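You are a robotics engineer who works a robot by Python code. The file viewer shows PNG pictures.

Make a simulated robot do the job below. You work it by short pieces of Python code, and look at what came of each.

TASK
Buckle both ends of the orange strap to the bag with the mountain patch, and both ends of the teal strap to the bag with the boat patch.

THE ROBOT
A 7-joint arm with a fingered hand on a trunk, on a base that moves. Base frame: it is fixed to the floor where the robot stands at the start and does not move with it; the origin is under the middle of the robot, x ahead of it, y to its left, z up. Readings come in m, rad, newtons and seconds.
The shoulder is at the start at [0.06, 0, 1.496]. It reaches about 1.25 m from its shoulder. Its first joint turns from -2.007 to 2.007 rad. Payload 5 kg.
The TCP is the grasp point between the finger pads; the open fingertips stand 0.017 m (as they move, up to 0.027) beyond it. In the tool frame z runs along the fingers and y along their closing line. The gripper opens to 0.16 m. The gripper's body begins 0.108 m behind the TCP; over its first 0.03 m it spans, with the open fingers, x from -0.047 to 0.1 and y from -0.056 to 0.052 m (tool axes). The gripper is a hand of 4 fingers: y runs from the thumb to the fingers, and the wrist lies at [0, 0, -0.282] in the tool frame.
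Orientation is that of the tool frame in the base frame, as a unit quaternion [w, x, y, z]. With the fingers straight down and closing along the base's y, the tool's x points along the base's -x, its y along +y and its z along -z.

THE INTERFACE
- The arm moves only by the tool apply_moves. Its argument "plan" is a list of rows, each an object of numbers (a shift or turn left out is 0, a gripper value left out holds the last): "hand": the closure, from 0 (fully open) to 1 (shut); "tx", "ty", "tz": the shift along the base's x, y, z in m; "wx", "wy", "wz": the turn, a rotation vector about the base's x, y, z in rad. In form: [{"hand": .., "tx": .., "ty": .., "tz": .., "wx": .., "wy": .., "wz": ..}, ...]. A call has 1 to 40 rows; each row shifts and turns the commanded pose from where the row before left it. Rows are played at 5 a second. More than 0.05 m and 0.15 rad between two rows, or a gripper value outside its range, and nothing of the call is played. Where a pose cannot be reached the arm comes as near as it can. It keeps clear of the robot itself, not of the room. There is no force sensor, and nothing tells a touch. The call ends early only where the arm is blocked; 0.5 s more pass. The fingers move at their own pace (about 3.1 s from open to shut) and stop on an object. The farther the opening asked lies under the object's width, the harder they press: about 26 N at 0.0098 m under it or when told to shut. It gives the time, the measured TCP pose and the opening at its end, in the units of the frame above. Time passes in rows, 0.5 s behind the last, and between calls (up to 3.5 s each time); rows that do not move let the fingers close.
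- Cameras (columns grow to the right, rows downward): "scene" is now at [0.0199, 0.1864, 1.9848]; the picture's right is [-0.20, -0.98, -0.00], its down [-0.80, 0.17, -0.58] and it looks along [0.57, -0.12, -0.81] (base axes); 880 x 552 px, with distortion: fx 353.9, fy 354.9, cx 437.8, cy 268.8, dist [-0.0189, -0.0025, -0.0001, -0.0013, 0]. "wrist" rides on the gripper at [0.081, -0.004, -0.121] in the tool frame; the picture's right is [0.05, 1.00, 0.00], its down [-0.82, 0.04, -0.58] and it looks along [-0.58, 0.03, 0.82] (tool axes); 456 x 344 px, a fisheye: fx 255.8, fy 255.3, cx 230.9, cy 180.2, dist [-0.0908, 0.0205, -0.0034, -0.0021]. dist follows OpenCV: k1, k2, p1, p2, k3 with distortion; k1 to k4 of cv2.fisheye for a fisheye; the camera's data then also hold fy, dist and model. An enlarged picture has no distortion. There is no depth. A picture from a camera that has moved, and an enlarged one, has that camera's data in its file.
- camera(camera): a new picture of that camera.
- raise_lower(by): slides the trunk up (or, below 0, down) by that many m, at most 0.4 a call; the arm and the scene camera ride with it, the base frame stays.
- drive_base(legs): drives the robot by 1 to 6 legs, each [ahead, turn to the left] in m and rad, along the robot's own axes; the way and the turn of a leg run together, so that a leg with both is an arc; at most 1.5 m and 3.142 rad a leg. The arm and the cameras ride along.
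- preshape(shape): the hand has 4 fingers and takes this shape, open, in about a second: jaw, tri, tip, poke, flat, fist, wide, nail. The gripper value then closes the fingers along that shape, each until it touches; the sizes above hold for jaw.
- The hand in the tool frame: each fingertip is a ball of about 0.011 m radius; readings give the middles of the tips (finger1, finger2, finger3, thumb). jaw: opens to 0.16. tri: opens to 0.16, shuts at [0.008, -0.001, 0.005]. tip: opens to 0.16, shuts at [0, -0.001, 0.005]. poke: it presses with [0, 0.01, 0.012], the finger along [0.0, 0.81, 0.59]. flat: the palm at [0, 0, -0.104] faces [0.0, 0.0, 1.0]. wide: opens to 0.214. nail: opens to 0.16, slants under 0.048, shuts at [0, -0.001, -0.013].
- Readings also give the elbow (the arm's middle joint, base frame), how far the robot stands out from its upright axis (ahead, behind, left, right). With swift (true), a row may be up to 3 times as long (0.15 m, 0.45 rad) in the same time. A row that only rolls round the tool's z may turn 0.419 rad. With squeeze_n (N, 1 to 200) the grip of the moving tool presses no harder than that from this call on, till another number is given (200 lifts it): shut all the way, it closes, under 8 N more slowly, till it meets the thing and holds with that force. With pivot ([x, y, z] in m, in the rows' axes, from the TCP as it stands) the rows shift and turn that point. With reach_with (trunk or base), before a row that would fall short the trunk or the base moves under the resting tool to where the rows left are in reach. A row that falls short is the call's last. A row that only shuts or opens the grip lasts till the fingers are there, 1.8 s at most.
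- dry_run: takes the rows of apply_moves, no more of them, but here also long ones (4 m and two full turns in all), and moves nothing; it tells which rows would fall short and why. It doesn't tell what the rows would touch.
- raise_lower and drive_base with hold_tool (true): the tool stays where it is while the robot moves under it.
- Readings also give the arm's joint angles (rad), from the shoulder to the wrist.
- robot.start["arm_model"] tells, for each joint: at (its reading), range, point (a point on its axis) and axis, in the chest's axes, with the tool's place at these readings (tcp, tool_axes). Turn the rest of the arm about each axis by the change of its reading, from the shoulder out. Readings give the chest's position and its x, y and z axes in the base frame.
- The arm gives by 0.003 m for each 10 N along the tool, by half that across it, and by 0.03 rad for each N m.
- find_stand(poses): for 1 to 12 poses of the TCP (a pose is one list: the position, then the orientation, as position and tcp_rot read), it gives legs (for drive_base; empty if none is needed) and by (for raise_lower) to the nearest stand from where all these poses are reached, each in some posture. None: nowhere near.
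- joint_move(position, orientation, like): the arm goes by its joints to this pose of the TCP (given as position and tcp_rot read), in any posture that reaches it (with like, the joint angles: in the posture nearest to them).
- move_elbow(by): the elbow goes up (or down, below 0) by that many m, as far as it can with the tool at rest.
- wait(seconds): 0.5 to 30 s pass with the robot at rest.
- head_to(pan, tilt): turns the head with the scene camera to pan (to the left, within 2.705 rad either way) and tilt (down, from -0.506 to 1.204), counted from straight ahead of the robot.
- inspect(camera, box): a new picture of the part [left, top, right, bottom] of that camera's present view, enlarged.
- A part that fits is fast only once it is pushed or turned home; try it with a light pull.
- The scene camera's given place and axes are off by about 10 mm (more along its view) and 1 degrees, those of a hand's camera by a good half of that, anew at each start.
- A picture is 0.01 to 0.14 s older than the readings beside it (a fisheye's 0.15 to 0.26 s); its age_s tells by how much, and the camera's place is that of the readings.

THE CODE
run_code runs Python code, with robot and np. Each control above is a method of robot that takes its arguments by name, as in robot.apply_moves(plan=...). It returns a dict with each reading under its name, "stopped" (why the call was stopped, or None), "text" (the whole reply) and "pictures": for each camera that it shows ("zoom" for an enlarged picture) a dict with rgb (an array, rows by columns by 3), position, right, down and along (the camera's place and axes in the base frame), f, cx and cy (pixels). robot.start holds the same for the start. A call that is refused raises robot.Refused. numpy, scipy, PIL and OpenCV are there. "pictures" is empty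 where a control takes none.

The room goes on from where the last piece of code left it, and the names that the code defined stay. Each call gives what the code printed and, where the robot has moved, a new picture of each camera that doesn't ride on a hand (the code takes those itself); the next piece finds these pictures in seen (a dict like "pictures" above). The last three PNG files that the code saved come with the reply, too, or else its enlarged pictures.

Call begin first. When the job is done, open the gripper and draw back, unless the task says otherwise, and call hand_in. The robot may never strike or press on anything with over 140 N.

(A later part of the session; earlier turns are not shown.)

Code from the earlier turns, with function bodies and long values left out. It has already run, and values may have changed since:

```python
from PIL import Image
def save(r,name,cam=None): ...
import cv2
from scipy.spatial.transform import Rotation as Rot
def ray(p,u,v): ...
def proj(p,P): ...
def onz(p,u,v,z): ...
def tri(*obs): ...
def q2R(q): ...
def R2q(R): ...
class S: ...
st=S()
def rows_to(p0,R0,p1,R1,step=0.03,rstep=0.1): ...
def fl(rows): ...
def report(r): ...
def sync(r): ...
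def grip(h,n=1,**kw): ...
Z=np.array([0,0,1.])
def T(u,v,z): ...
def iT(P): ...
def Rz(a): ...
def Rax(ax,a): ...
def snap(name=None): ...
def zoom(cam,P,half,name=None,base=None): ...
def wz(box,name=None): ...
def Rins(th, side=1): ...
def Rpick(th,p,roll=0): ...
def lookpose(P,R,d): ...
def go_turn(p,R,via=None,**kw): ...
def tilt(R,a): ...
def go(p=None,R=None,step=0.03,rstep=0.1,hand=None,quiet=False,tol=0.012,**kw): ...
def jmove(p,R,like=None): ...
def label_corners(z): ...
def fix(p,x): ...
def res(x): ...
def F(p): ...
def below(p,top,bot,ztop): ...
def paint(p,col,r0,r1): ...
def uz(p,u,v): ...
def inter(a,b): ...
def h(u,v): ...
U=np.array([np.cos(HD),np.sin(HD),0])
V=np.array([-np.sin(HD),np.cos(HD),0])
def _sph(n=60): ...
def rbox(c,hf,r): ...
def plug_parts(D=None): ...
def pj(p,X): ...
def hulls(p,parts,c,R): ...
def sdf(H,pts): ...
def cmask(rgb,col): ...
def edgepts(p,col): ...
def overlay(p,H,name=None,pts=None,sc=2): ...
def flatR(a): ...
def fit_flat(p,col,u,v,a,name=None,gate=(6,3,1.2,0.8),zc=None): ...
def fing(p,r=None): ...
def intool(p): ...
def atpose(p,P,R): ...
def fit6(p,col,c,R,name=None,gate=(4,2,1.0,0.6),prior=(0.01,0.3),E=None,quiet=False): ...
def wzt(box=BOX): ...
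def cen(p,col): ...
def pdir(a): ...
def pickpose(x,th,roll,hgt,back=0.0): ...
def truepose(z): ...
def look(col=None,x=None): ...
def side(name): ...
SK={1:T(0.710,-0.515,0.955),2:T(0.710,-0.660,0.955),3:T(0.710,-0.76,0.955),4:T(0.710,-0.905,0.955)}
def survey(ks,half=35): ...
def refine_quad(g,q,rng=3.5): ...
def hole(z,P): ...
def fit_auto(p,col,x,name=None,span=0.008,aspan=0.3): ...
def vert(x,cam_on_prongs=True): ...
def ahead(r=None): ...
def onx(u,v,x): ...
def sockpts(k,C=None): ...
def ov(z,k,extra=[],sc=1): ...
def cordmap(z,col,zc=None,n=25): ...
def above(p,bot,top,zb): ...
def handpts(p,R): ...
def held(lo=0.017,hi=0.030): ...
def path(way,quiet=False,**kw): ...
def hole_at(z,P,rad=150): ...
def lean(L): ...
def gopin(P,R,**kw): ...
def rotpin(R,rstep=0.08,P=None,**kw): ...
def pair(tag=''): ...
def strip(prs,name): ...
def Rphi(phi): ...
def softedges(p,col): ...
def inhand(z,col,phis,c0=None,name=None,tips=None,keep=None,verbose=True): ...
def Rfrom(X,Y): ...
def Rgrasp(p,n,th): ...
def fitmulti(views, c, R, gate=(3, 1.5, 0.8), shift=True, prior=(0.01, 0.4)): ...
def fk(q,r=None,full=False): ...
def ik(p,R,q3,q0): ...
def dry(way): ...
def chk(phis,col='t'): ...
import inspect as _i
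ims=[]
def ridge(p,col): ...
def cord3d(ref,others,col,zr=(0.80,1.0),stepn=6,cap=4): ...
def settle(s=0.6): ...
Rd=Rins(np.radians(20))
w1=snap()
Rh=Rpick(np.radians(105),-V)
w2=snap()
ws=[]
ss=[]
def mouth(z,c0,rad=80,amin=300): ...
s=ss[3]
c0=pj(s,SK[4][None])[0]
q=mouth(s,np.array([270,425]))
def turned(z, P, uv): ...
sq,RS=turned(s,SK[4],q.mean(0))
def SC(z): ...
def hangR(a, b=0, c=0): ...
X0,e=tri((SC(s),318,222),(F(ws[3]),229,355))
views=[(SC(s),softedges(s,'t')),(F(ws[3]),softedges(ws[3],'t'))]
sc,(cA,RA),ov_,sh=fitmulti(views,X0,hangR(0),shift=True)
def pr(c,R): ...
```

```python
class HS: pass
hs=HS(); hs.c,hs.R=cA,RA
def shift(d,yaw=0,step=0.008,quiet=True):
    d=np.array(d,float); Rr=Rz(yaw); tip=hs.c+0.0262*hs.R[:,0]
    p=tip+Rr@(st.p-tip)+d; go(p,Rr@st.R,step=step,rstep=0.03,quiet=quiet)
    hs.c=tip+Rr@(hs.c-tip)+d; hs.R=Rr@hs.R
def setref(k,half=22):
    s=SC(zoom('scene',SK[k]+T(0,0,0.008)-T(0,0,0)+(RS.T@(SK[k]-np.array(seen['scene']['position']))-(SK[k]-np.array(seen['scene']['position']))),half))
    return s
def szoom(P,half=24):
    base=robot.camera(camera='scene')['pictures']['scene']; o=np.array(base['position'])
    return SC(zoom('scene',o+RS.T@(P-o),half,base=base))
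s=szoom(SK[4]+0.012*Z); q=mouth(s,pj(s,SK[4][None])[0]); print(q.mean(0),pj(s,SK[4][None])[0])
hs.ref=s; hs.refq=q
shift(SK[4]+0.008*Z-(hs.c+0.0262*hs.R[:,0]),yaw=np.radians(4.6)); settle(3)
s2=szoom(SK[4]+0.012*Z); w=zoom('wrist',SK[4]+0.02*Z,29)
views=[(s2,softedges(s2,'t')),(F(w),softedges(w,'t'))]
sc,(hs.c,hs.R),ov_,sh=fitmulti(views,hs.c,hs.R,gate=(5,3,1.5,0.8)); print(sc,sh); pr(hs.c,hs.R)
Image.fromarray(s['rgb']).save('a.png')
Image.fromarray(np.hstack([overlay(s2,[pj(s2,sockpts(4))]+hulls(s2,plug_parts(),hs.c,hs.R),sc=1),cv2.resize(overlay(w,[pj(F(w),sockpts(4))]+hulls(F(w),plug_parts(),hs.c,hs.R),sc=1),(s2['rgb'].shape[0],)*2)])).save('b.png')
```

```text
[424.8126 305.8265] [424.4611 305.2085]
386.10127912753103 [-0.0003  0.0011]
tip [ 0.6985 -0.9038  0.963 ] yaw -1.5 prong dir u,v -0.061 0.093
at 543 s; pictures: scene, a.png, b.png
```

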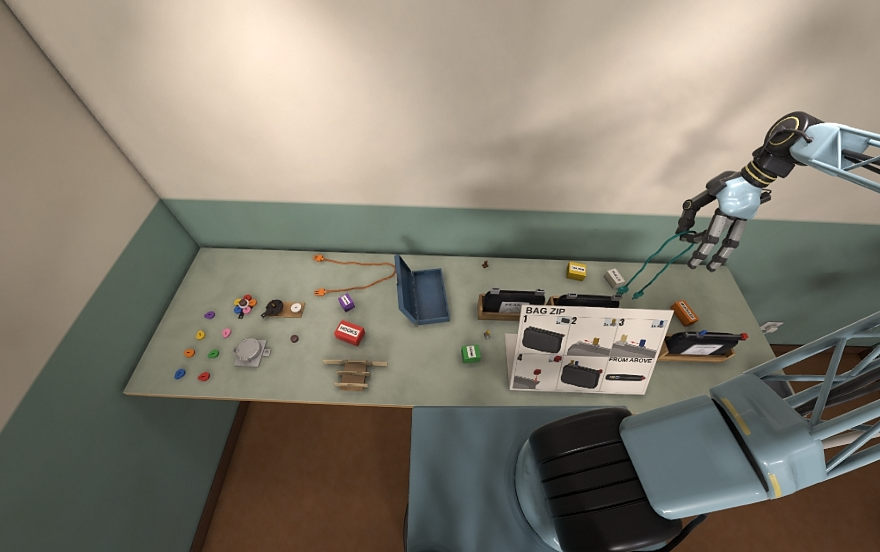

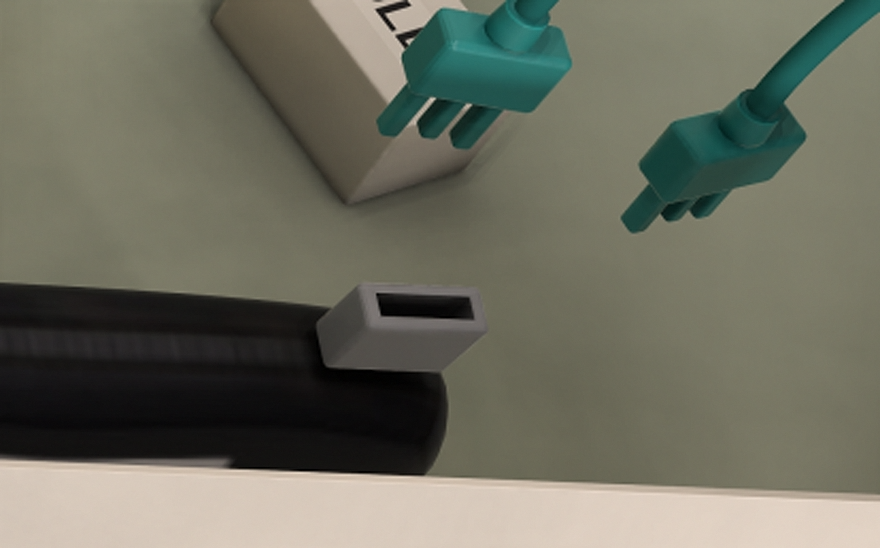

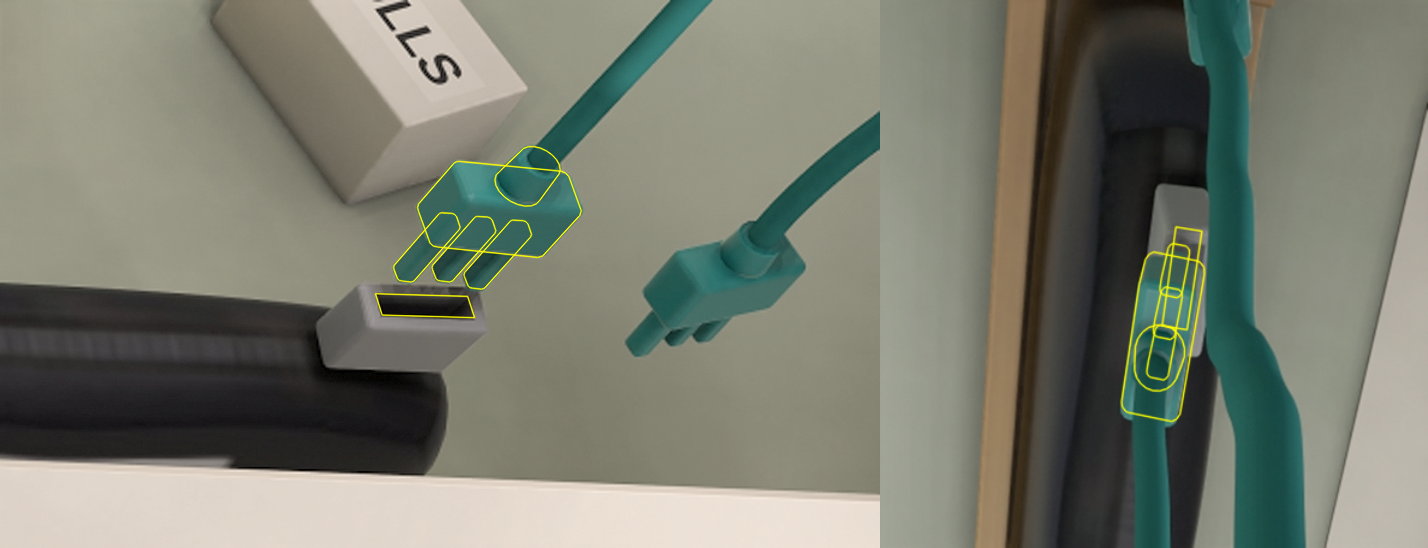

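```python
def meas(k,col='t',wait=2.0,gate=(4,2,1.2,0.8)):
    settle(wait)
    s2=szoom(SK[k]+0.012*Z); w=zoom('wrist',SK[k]+0.02*Z,29)
    views=[(s2,softedges(s2,col)),(F(w),softedges(w,col))]
    sc,(hs.c,hs.R),ov_,sh=fitmulti(views,hs.c,hs.R,gate=gate)
    tip=hs.c+0.0262*hs.R[:,0]; d=tip-SK[k]; Y=hs.R[:,1]
    print('sc %.0f'%sc,'sh',np.round(sh*1000,1),'tip-mouth mm u %.1f v %.1f z %.1f'%(d@U*1000,d@V*1000,d[2]*1000),'yaw %.1f'%np.degrees(np.arctan2(-Y@U,Y@V)),'dir %.3f %.3f'%(hs.R[:,0]@U,hs.R[:,0]@V))
    hs.s,hs.w=s2,w
    a=cv2.resize(np.clip(255*(s2['rgb'][120:400,300:620]/255.)**0.75,0,255).astype(np.uint8),(456,400),interpolation=cv2.INTER_CUBIC)
    b=np.clip(255*(w['rgb'][28:428]/255.)**0.75,0,255).astype(np.uint8)
    ims.append(np.vstack([a,b]))
    return d
def show(name='a.png'): Image.fromarray(np.hstack(ims)).save(name)
ims=[]
d=hs.c+0.0262*hs.R[:,0]-SK[4]
shift(-d+0.003*Z); d=meas(4)
shift(-d+0.0015*Z); d=meas(4)
show()
```

```text
sc 364 sh [-0.3  0.4] tip-mouth mm u 1.6 v 0.5 z 3.4 yaw -1.6 dir -0.057 0.066
sc 360 sh [ 0.7 -0. ] tip-mouth mm u 1.4 v 0.7 z 3.3 yaw -1.7 dir -0.057 0.038
at 549 s; pictures: scene, a.png
```

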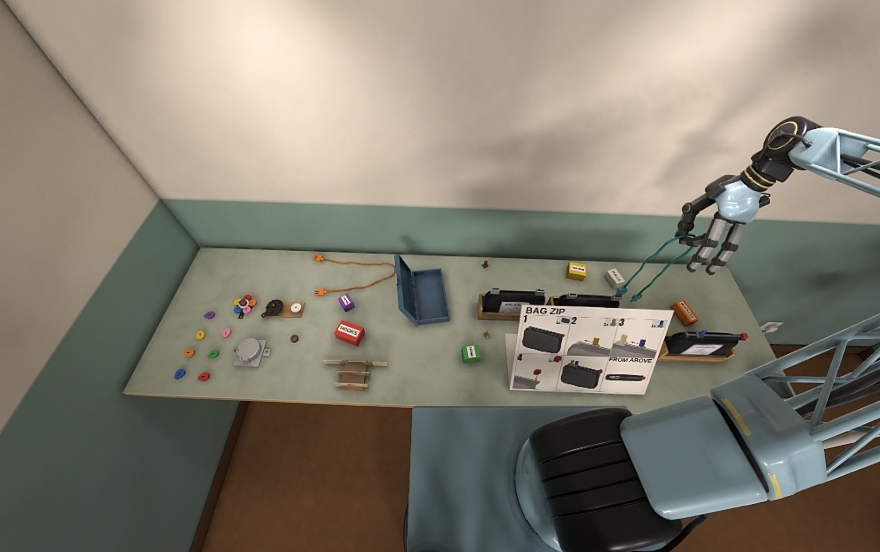

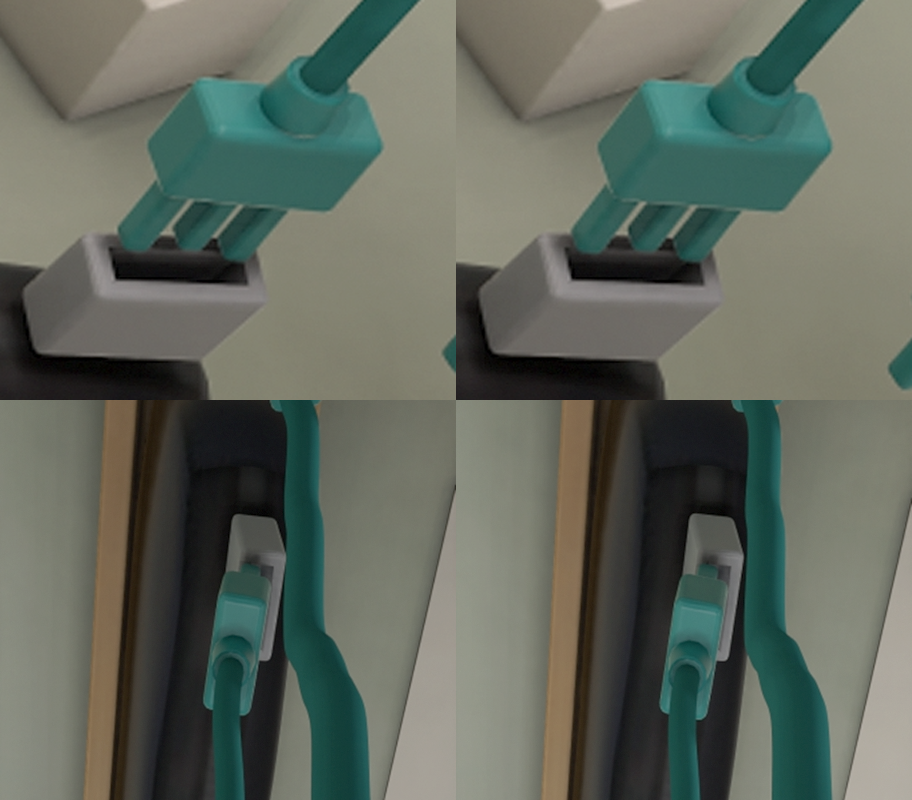

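```python
print(iT(np.array(st.last['position'])),iT(st.p))
ims=[]
shift(0.006*Z); hs.c=hs.c-0.002*Z; d=meas(4); print(iT(np.array(st.last['position'])),iT(st.p))
shift(-d+0.0055*Z); d=meas(4); print(iT(np.array(st.last['position'])),iT(st.p))
shift(-d+0.005*Z); d=meas(4); print(iT(np.array(st.last['position'])),iT(st.p))
show()
```

```text
[ 0.6946 -0.9537  1.2431] [ 0.6941 -0.9515  1.2437]
sc 110 sh [ 0.5 -0. ] tip-mouth mm u -1.4 v 5.8 z 9.3 yaw -1.6 dir -0.033 0.303
[ 0.6937 -0.9538  1.25  ] [ 0.6941 -0.9515  1.2497]
sc 108 sh [ 0.4 -0.1] tip-mouth mm u -1.6 v 1.7 z 7.5 yaw -2.9 dir -0.050 0.363
[ 0.6968 -0.9588  1.2467] [ 0.6955 -0.9573  1.2459]
sc 149 sh [ 1.  -0.1] tip-mouth mm u -0.2 v 0.5 z 4.6 yaw -4.4 dir -0.061 0.331
[ 0.6979 -0.9611  1.2427] [ 0.6971 -0.959   1.2434]
at 557 s; pictures: scene, a.png
```

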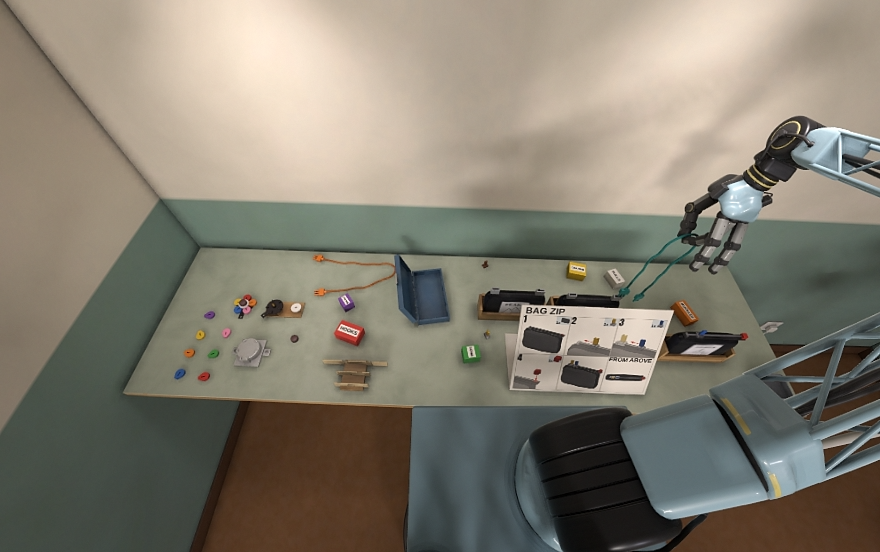

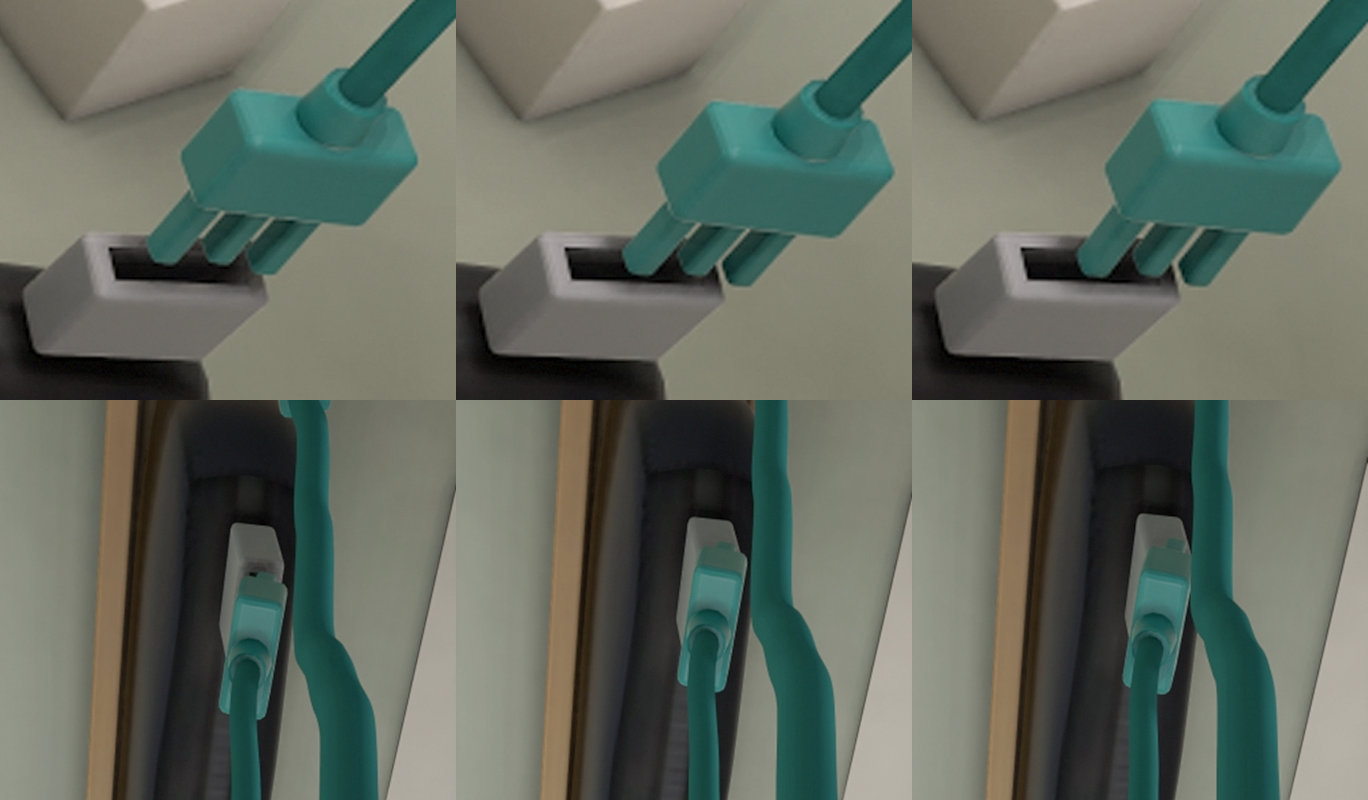

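```python
def rmask(p,c,R):
    H,W=p['rgb'].shape[:2]; m=np.zeros((H,W),np.uint8)
    for hh in hulls(p,plug_parts(),c,R): cv2.fillConvexPoly(m,np.round(hh*16).astype(np.int32),1,cv2.LINE_8,4)
    return m
def search2d(p,col,c,R,span=0.015):
    m=rmask(p,c,R); pxmm=p['f']/np.linalg.norm(c-p['position'])/1000
    k=int(2*pxmm)*2+1; ring=cv2.dilate(m,np.ones((k,k),np.uint8))-m
    t=m.astype(np.float32)/max(1,m.sum())-0.8*ring.astype(np.float32)/max(1,ring.sum())
    ys,xs=np.nonzero(t); y0,y1,x0,x1=ys.min(),ys.max()+1,xs.min(),xs.max()+1; S=int(span*1000*pxmm)
    M=np.pad(cmask(p['rgb'],col).astype(np.float32),S)
    r=cv2.matchTemplate(M[y0:y1+2*S,x0:x1+2*S],t[y0:y1,x0:x1],cv2.TM_CCORR); iy,ix=np.unravel_index(r.argmax(),r.shape)
    return pj(p,c[None])[0]+[ix-S,iy-S],r.max()
def fit2(s2,w,col,c,R,span=0.015,gate=(2.5,1.5,0.8)):
    a,sa=search2d(s2,col,c,R,span); b,sb=search2d(F(w),col,c,R,span)
    c1,e=tri((s2,*a),(F(w),*b))
    if e[0]>0.003: 
        o,d=ray(s2,*a); c1=o+d*((c-o)@d)
    views=[(s2,softedges(s2,col)),(F(w),softedges(w,col))]
    return fitmulti(views,c1,R,gate=gate)
def meas(k,col='t',wait=2.0,reset=False):
    if wait: settle(wait)
    s2=szoom(SK[k]+0.012*Z); w=zoom('wrist',SK[k]+0.02*Z,29)
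    R=hs.R
    if reset: Y=R[:,1]; R=hangR(np.arctan2(-Y@U,Y@V))
    sc,(hs.c,hs.R),ov_,sh=fit2(s2,w,col,hs.c,R)
    tip=hs.c+0.0262*hs.R[:,0]; d=tip-SK[k]; Y=hs.R[:,1]
    print('sc %.0f'%sc,'sh',np.round(sh*1000,1),'tip-mouth mm u %.1f v %.1f z %.1f'%(d@U*1000,d@V*1000,d[2]*1000),'yaw %.1f'%np.degrees(np.arctan2(-Y@U,Y@V)),'dir %.3f %.3f'%(hs.R[:,0]@U,hs.R[:,0]@V),'arm err',np.round((iT(np.array(st.last['position']))-iT(st.p))*1000,1))
    hs.s,hs.w,hs.sc=s2,w,sc
    a=cv2.resize(np.clip(255*(s2['rgb'][120:400,300:620]/255.)**0.75,0,255).astype(np.uint8),(456,400),interpolation=cv2.INTER_CUBIC)
    b=np.clip(255*(w['rgb'][28:428]/255.)**0.75,0,255).astype(np.uint8)
    ims.append(np.vstack([a,b]))
    return d
ims=[]
shift(0.005*Z); d=meas(4,reset=True); assert hs.sc>250
shift(-d+0.0075*Z); d=meas(4); assert hs.sc>250
show()
```

```text
Traceback (most recent call last):
  File "code102", line 34, in <module>
    shift(0.005*Z); d=meas(4,reset=True); assert hs.sc>250
                      ~~~~^^^^^^^^^^^^^^
  File "code102", line 25, in meas
    sc,(hs.c,hs.R),ov_,sh=fit2(s2,w,col,hs.c,R)
                          ~~~~^^^^^^^^^^^^^^^^^
  File "code102", line 14, in fit2
    a,sa=search2d(s2,col,c,R,span); b,sb=search2d(F(w),col,c,R,span)
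         ~~~~~~~~^^^^^^^^^^^^^^^^^
  File "code102", line 11, in search2d
    r=cv2.matchTemplate(M[y0:y1+2*S,x0:x1+2*S],t[y0:y1,x0:x1],cv2.TM_CCORR); iy,ix=np.unravel_index(r.argmax(),r.shape)
cv2.error: OpenCV(4.12.0) /io/opencv/modules/imgproc/src/templmatch.cpp:1168: error: (-215:Assertion failed) (depth == CV_8U || depth == CV_32F) && type == _templ.type() && _img.dims() <= 2 in function 'matchTemplate'
at 559 s; pictures: scene, 827_zoom.png, 829_zoom.png
```

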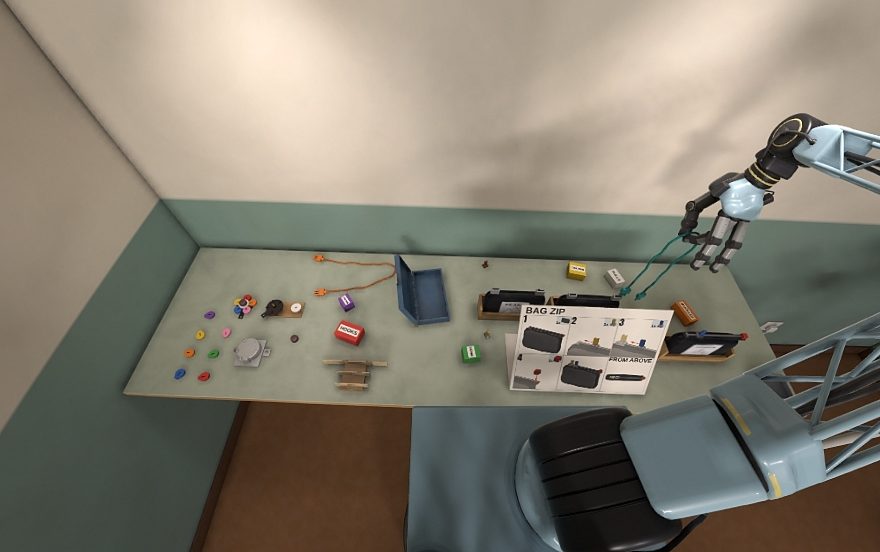

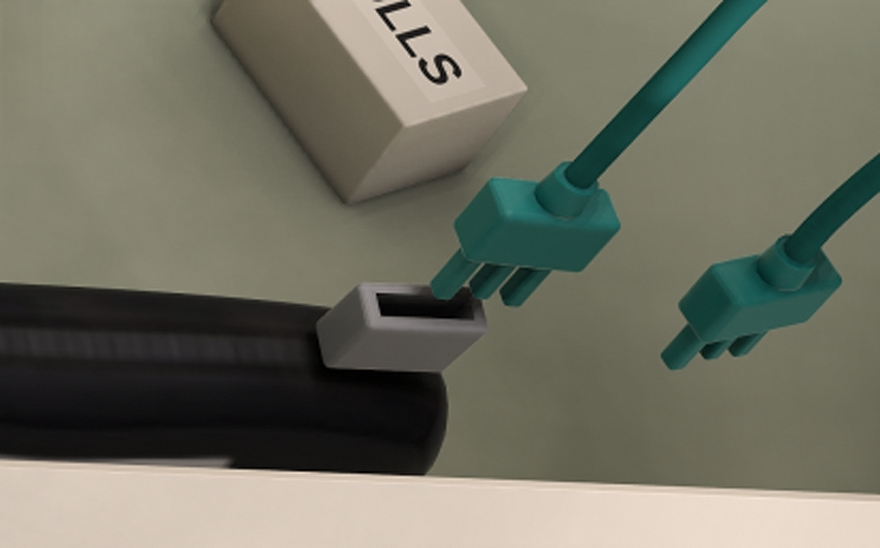

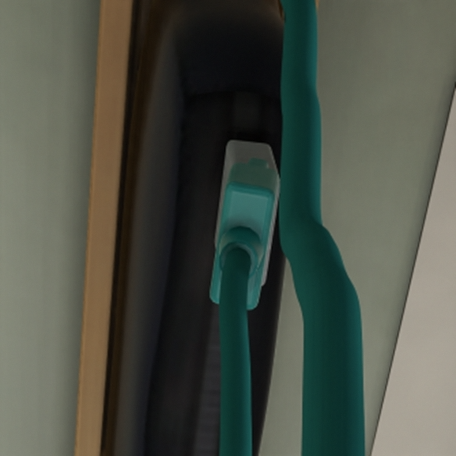

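```python
def search2d(p,col,c,R,span=0.015):
    m=rmask(p,c,R); pxmm=p['f']/np.linalg.norm(c-p['position'])/1000
    k=int(2*pxmm)*2+1; ring=cv2.dilate(m,np.ones((k,k),np.uint8))-m
    t=(m/max(1,m.sum())-0.8*ring/max(1,ring.sum())).astype(np.float32)
    ys,xs=np.nonzero(t); y0,y1,x0,x1=ys.min(),ys.max()+1,xs.min(),xs.max()+1; S=int(span*1000*pxmm)
    M=np.pad(cmask(p['rgb'],col).astype(np.float32),S)
    r=cv2.matchTemplate(np.ascontiguousarray(M[y0:y1+2*S,x0:x1+2*S]),np.ascontiguousarray(t[y0:y1,x0:x1]),cv2.TM_CCORR); iy,ix=np.unravel_index(r.argmax(),r.shape)
    return pj(p,c[None])[0]+[ix-S,iy-S],r.max()
ims=[]
d=meas(4,reset=True,wait=0.5); assert hs.sc>250
shift(-d+0.0075*Z); d=meas(4); assert hs.sc>250
shift(-d+0.006*Z); d=meas(4); assert hs.sc>250
show()
```

```text
sc 385 sh [-0.3  0.2] tip-mouth mm u -0.3 v -8.5 z 5.6 yaw -1.3 dir -0.062 0.089 arm err [ 1.1 -1.8  1. ]
sc 385 sh [-0.2  0.2] tip-mouth mm u 0.8 v -1.9 z 6.5 yaw -1.4 dir -0.064 0.084 arm err [ 1.1 -0.9  0.9]
sc 391 sh [-0.8  0.8] tip-mouth mm u -0.2 v 1.2 z 6.5 yaw -1.6 dir -0.063 0.088 arm err [ 0.8 -1.7 -0.2]
at 565 s; pictures: scene, a.png
```

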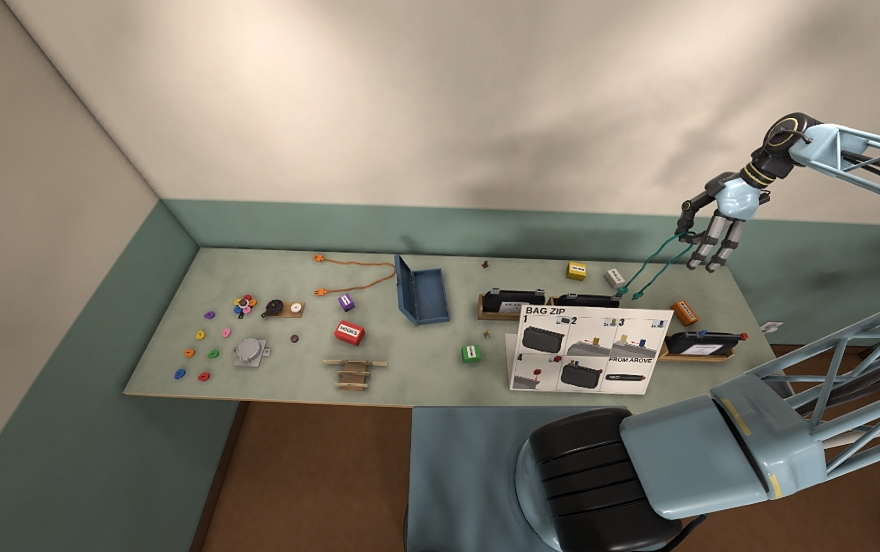

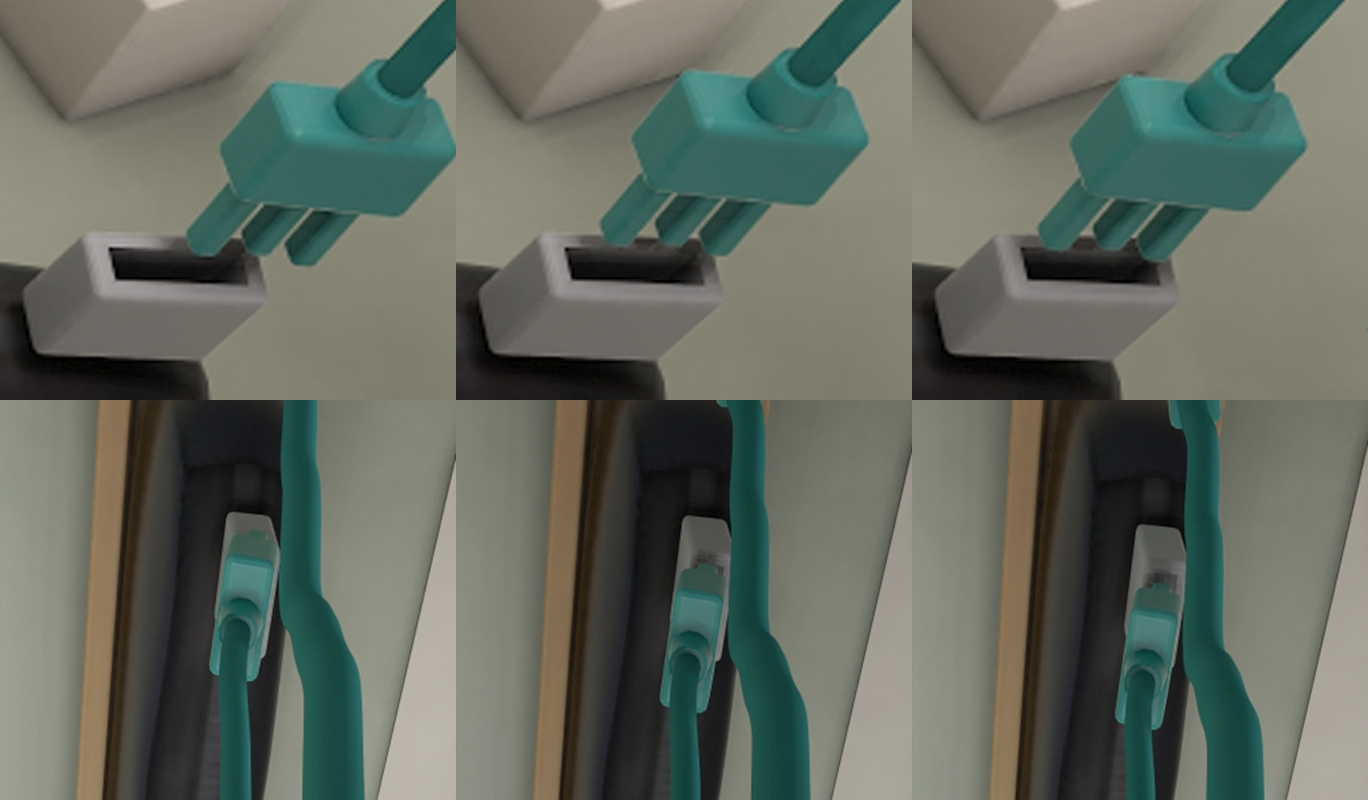

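```python
ims=[]
d=meas(4,wait=4); assert hs.sc>250
shift(-d*[0.7,0.7,1]+0.0052*Z); d=meas(4,wait=4); assert hs.sc>250
shift(-d*[0.6,0.6,0]-0.004*Z,step=0.001); d=meas(4,wait=1)
shift(-0.005*Z,step=0.001); d=meas(4,wait=1)
show()
```

```text
sc 393 sh [-0.8  1. ] tip-mouth mm u -0.3 v 1.7 z 6.5 yaw -1.5 dir -0.064 0.090 arm err [ 0.9 -1.7 -0.2]
sc 402 sh [-0.7  1.1] tip-mouth mm u -1.0 v 2.0 z 6.5 yaw -1.6 dir -0.067 0.092 arm err [ 0.2 -1.5 -0.5]
sc 403 sh [ 0.9 -0. ] tip-mouth mm u -0.3 v 0.3 z 2.0 yaw -1.5 dir -0.067 0.094 arm err [ 1.5 -1.7  1.5]
sc 340 sh [ 0.9 -0. ] tip-mouth mm u -1.3 v 2.1 z -0.4 yaw 0.4 dir -0.021 0.092 arm err [-0.6 -2.5 -0. ]
at 579 s; pictures: scene, a.png
```

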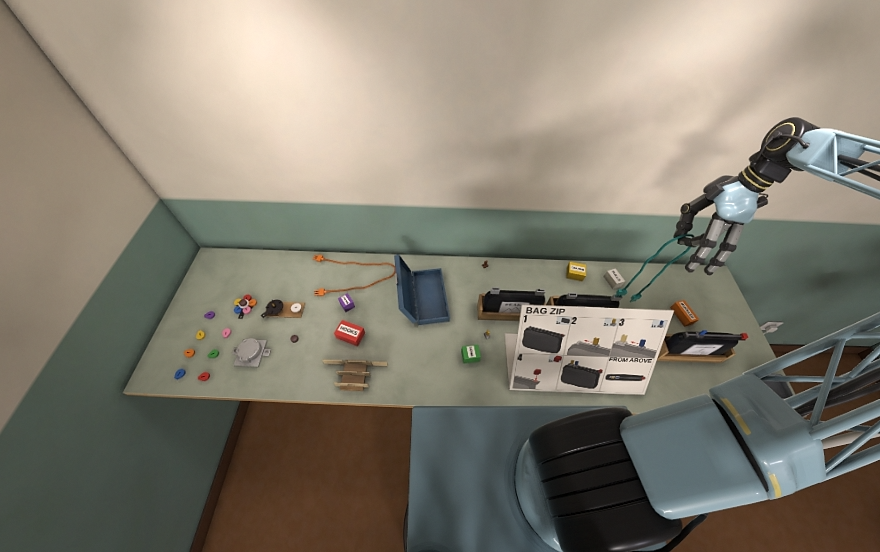

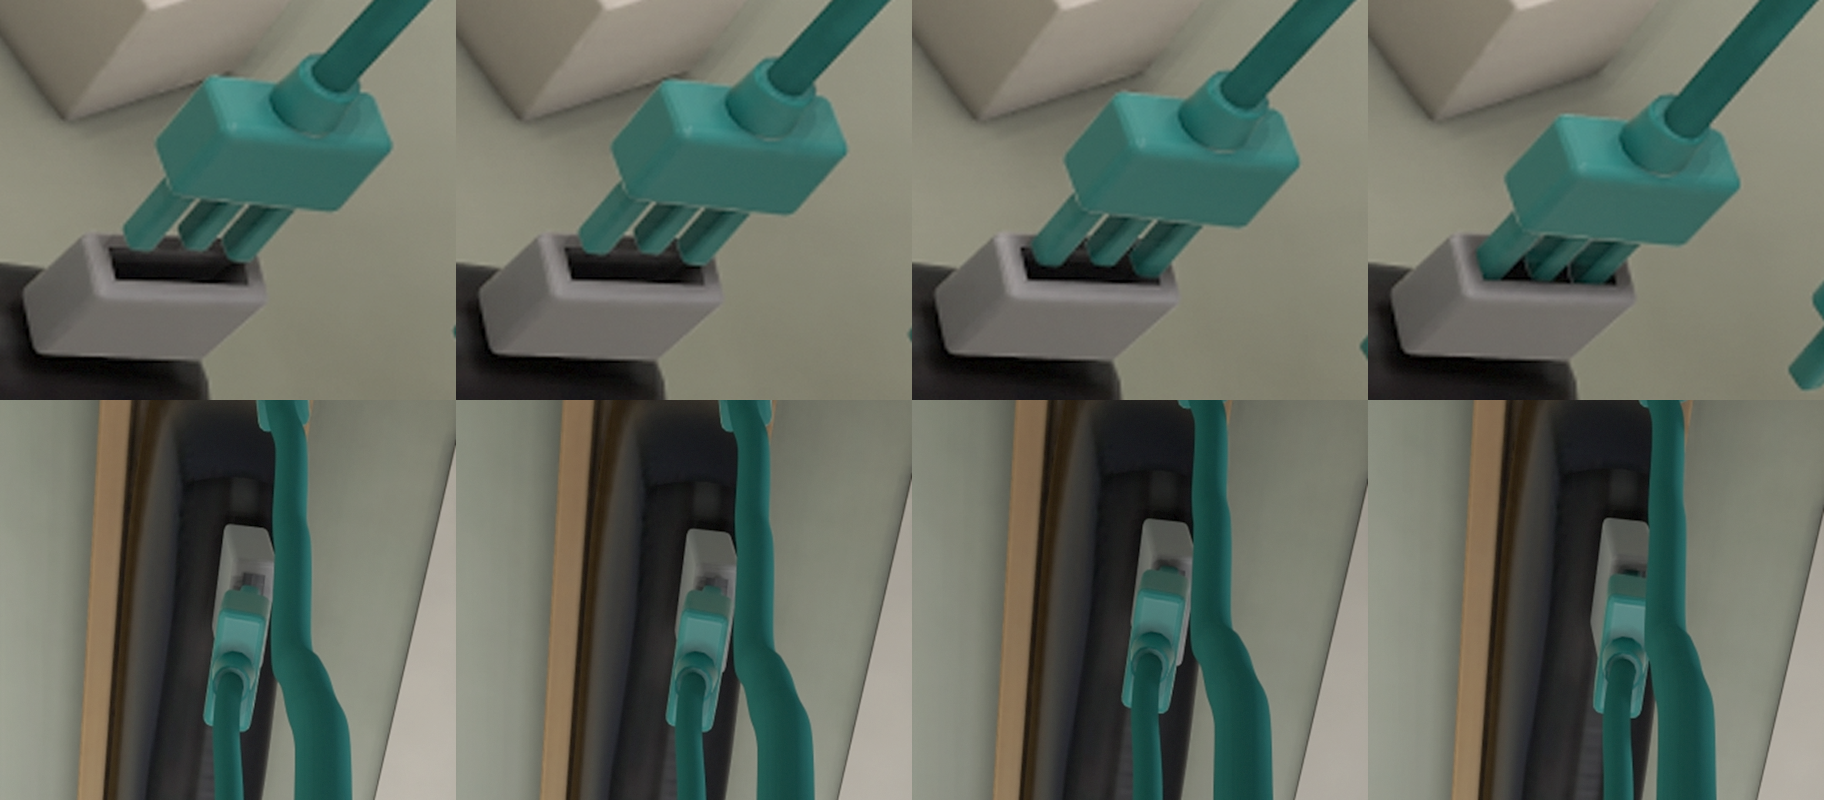

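```python
ims=[]
for i in range(4):
    shift(-0.004*Z,step=0.001); d=meas(4,wait=0.7)
show()
```

```text
sc 329 sh [-0.2 -0. ] tip-mouth mm u -1.6 v 2.4 z 0.5 yaw 0.4 dir 0.013 0.077 arm err [ 0.1 -1.9  0.9]
sc 319 sh [-0.4  0.1] tip-mouth mm u -1.1 v 1.9 z -0.5 yaw 0.3 dir 0.013 0.082 arm err [ 1.6 -1.1  0.5]
sc 98 sh [-0.2  0. ] tip-mouth mm u -2.3 v -11.7 z -7.5 yaw 1.7 dir 0.077 -0.022 arm err [-0.  -1.6 -0.1]
sc 106 sh [ 1.4 -0.1] tip-mouth mm u -1.0 v -16.8 z -11.9 yaw 3.2 dir 0.041 -0.031 arm err [ 0.8 -3.2  0.2]
at 586 s; pictures: scene, a.png
```

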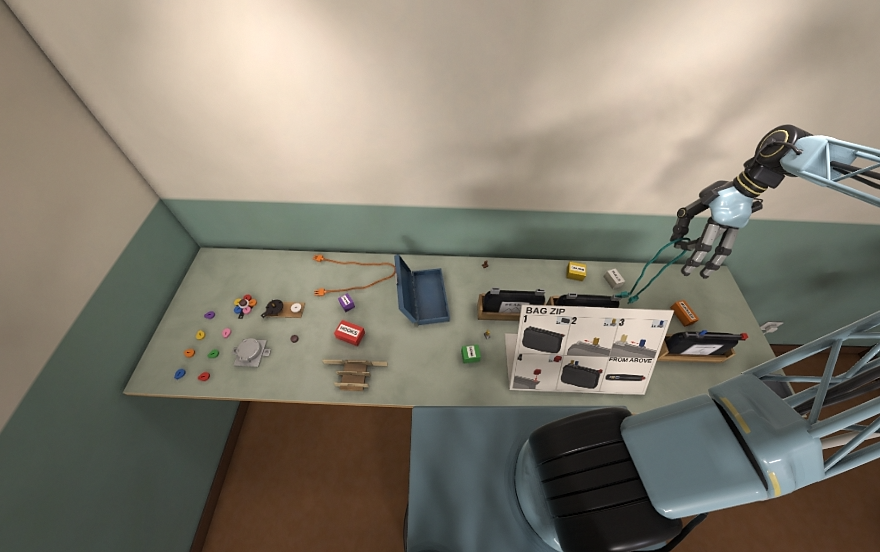

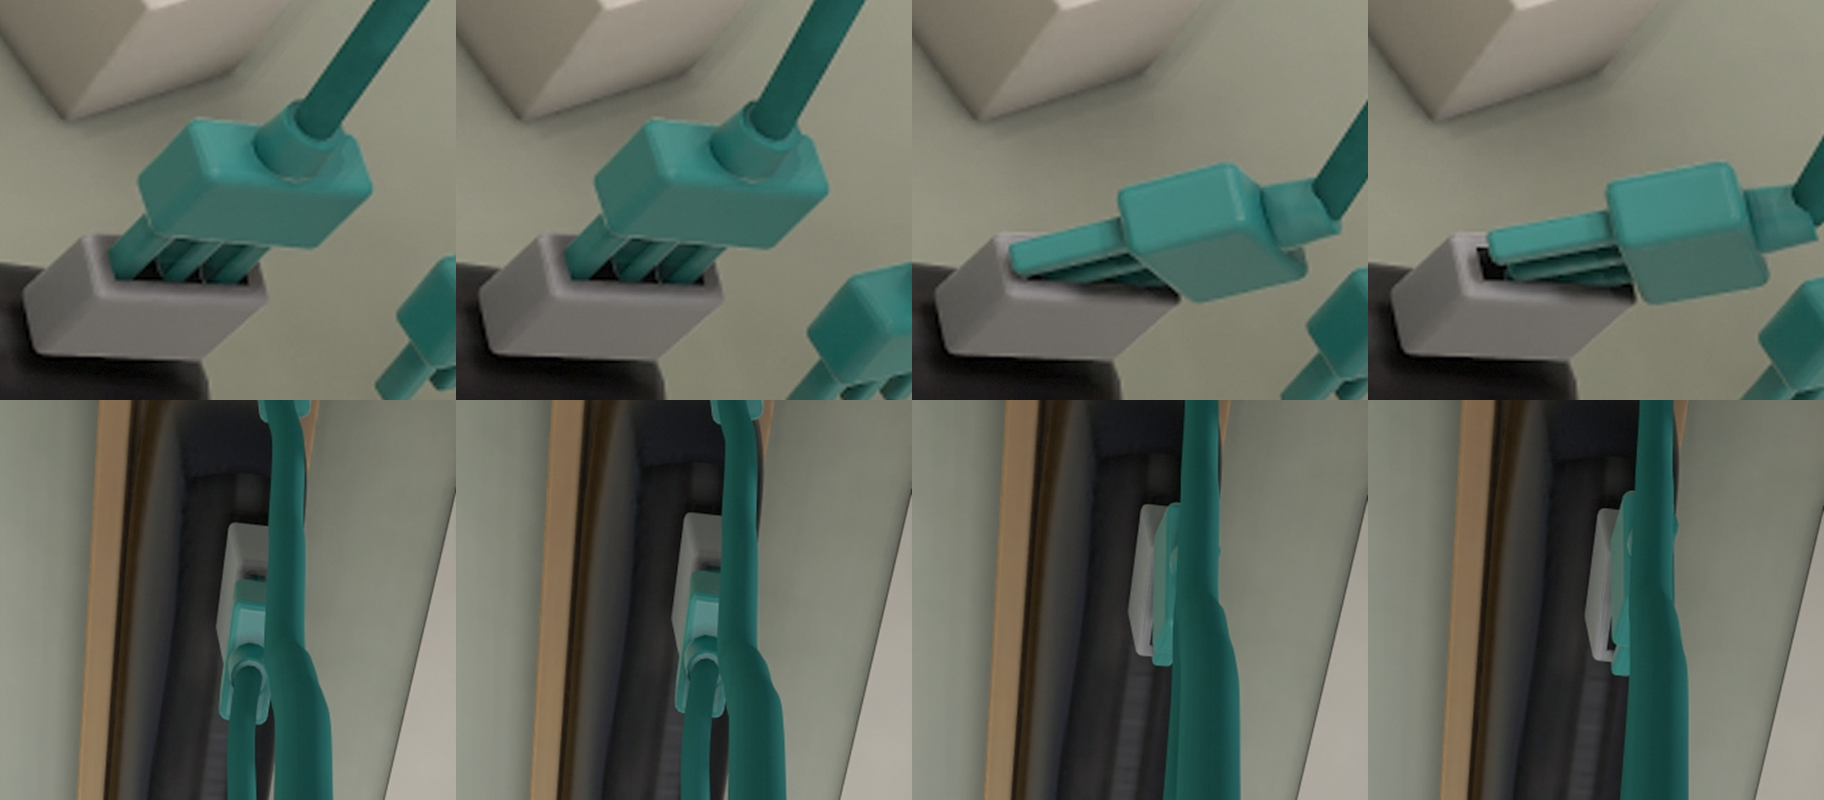

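```python
ims=[]
go(st.p+0.028*Z,step=0.003,quiet=True)
hs.c=SK[4]+0.034*Z; hs.R=hangR(0)
d=meas(4,wait=5); assert hs.sc>250
shift(-d+0.006*Z,step=0.002); d=meas(4,wait=4); assert hs.sc>250
show()
```

```text
sc 321 sh [-1.4  0.3] tip-mouth mm u 2.4 v -4.4 z 8.1 yaw -9.6 dir -0.005 0.006 arm err [-0.5 -2.4  0.5]
sc 313 sh [ 0.8 -0.1] tip-mouth mm u -0.6 v 0.1 z 5.5 yaw -9.9 dir -0.009 0.006 arm err [ 1.1 -1.5  1.1]
at 599 s; pictures: scene, a.png
```

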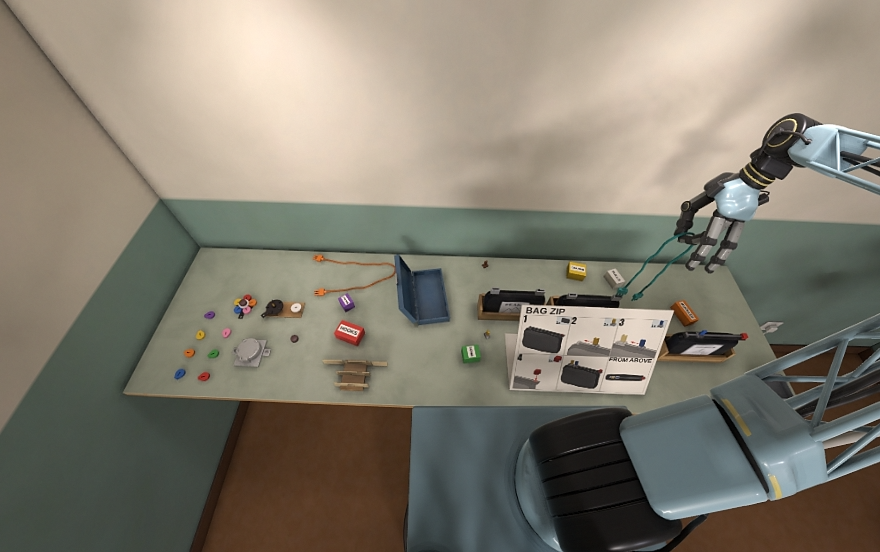

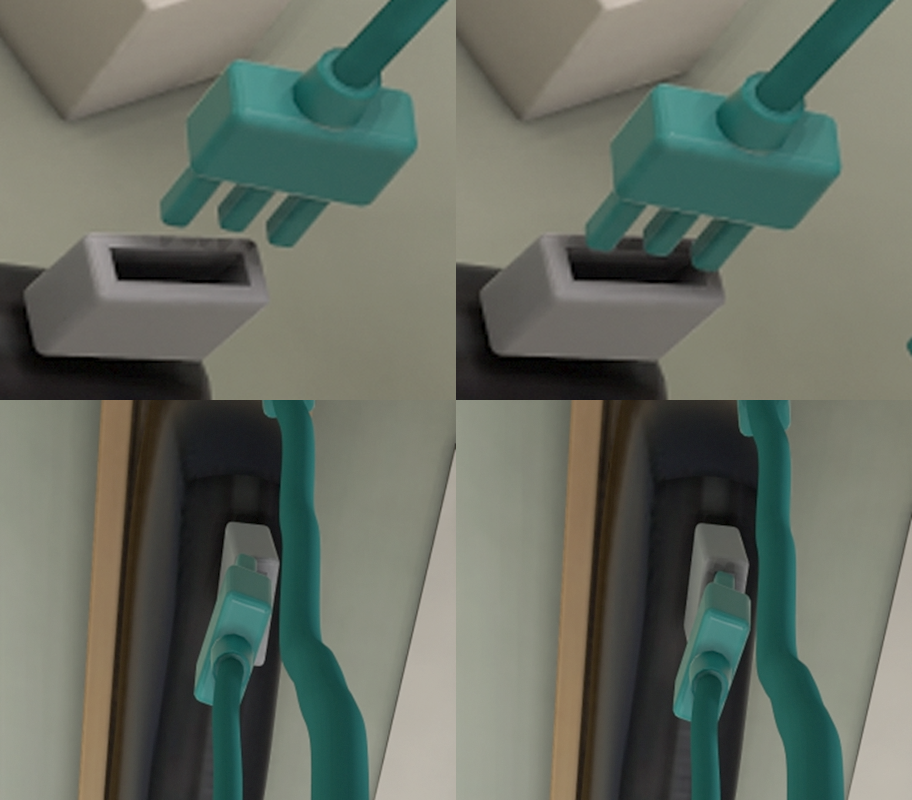

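```python
ims=[]
shift(-d+0.007*Z,yaw=np.radians(9),step=0.002); d=meas(4,wait=4); assert hs.sc>250
def yawof(R): Y=R[:,1]; return np.arctan2(-Y@U,Y@V)
shift(-d*[0.8,0.8,1]+0.005*Z,yaw=np.radians(-0.7)-yawof(hs.R),step=0.002); d=meas(4,wait=4); assert hs.sc>250
shift(-d*[0.7,0.7,1]+0.002*Z,step=0.001); d=meas(4,wait=2); assert hs.sc>250
z0=d[2]
shift(-0.004*Z,step=0.001); d=meas(4,wait=1)
show()
```

```text
sc 337 sh [ 1.1 -0.1] tip-mouth mm u 1.0 v 0.0 z 6.4 yaw -10.4 dir -0.006 0.002 arm err [ 0.8 -1.  -0.7]
sc 336 sh [ 1.8 -0. ] tip-mouth mm u 0.9 v 0.2 z 6.4 yaw -10.6 dir -0.003 0.003 arm err [ 1.6 -0.6  0.8]
sc 228 sh [ 0.7 -0. ] tip-mouth mm u -0.3 v 1.0 z 4.5 yaw -10.5 dir 0.203 0.033 arm err [ 1.3 -1.5 -0.4]
Traceback (most recent call last):
  File "code107", line 5, in <module>
    shift(-d*[0.7,0.7,1]+0.002*Z,step=0.001); d=meas(4,wait=2); assert hs.sc>250
                                                                       ^^^^^^^^^
AssertionError
at 613 s; pictures: scene, 922_zoom.png, 926_zoom.png, 928_zoom.png
```

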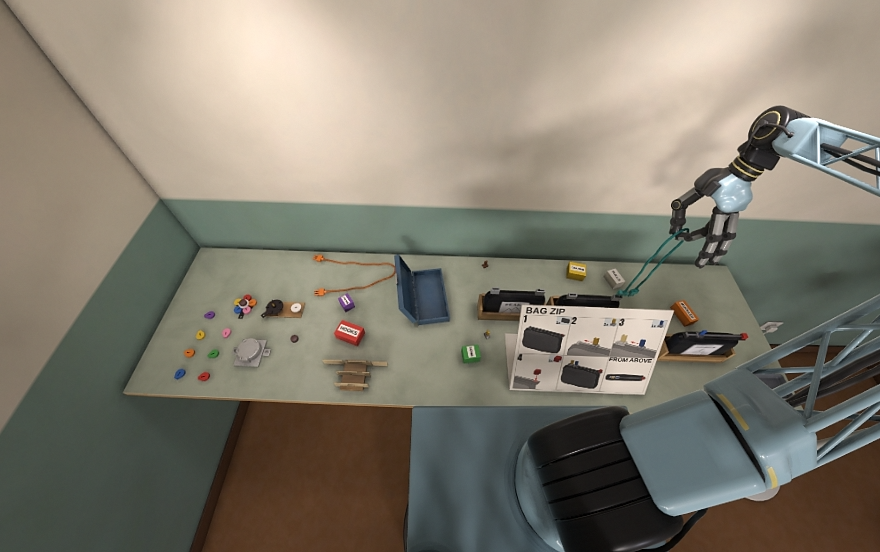

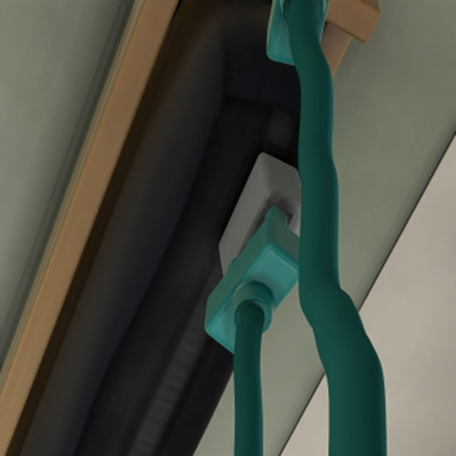

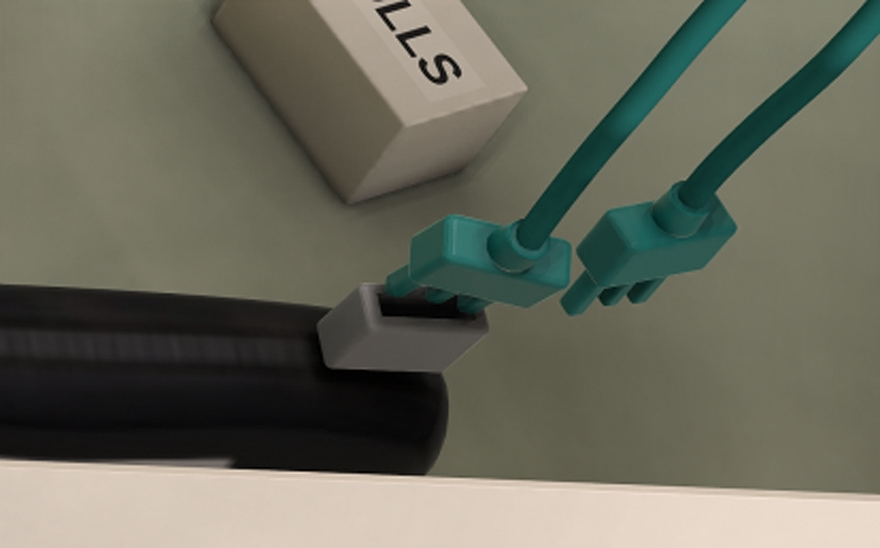

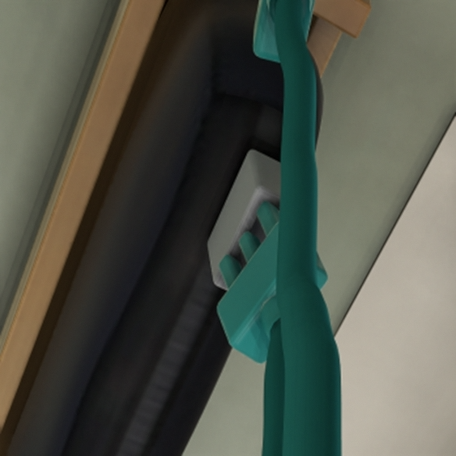

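```python
ims=[]
go(st.p+0.012*Z,step=0.002,quiet=True)
hs.c=SK[4]+0.040*Z; hs.R=hangR(np.radians(-10))
R0h=hs.R.copy(); shift([0,0,0],yaw=np.radians(-15)); hs.R=R0h
rotpin(Rax(V,np.radians(8))@st.R,rstep=0.03,quiet=True)
print('hand z axis',np.round(iT(st.R[:,2]),3))
d=meas(4,wait=4); assert hs.sc>250
shift(-d+T(0.013,0,0.009),step=0.002); d=meas(4,wait=2); assert hs.sc>250
show()
```

```text
hand z axis [-0.172  0.256 -0.951]
sc 84 sh [ 2.7 -0.2] tip-mouth mm u -7.9 v 2.6 z 16.1 yaw -6.0 dir -0.029 -0.015 arm err [ 0.4 -0.4  0.5]
Traceback (most recent call last):
  File "code108", line 7, in <module>
    d=meas(4,wait=4); assert hs.sc>250
                             ^^^^^^^^^
AssertionError
at 623 s; pictures: scene, 935_zoom.png, 937_zoom.png
```

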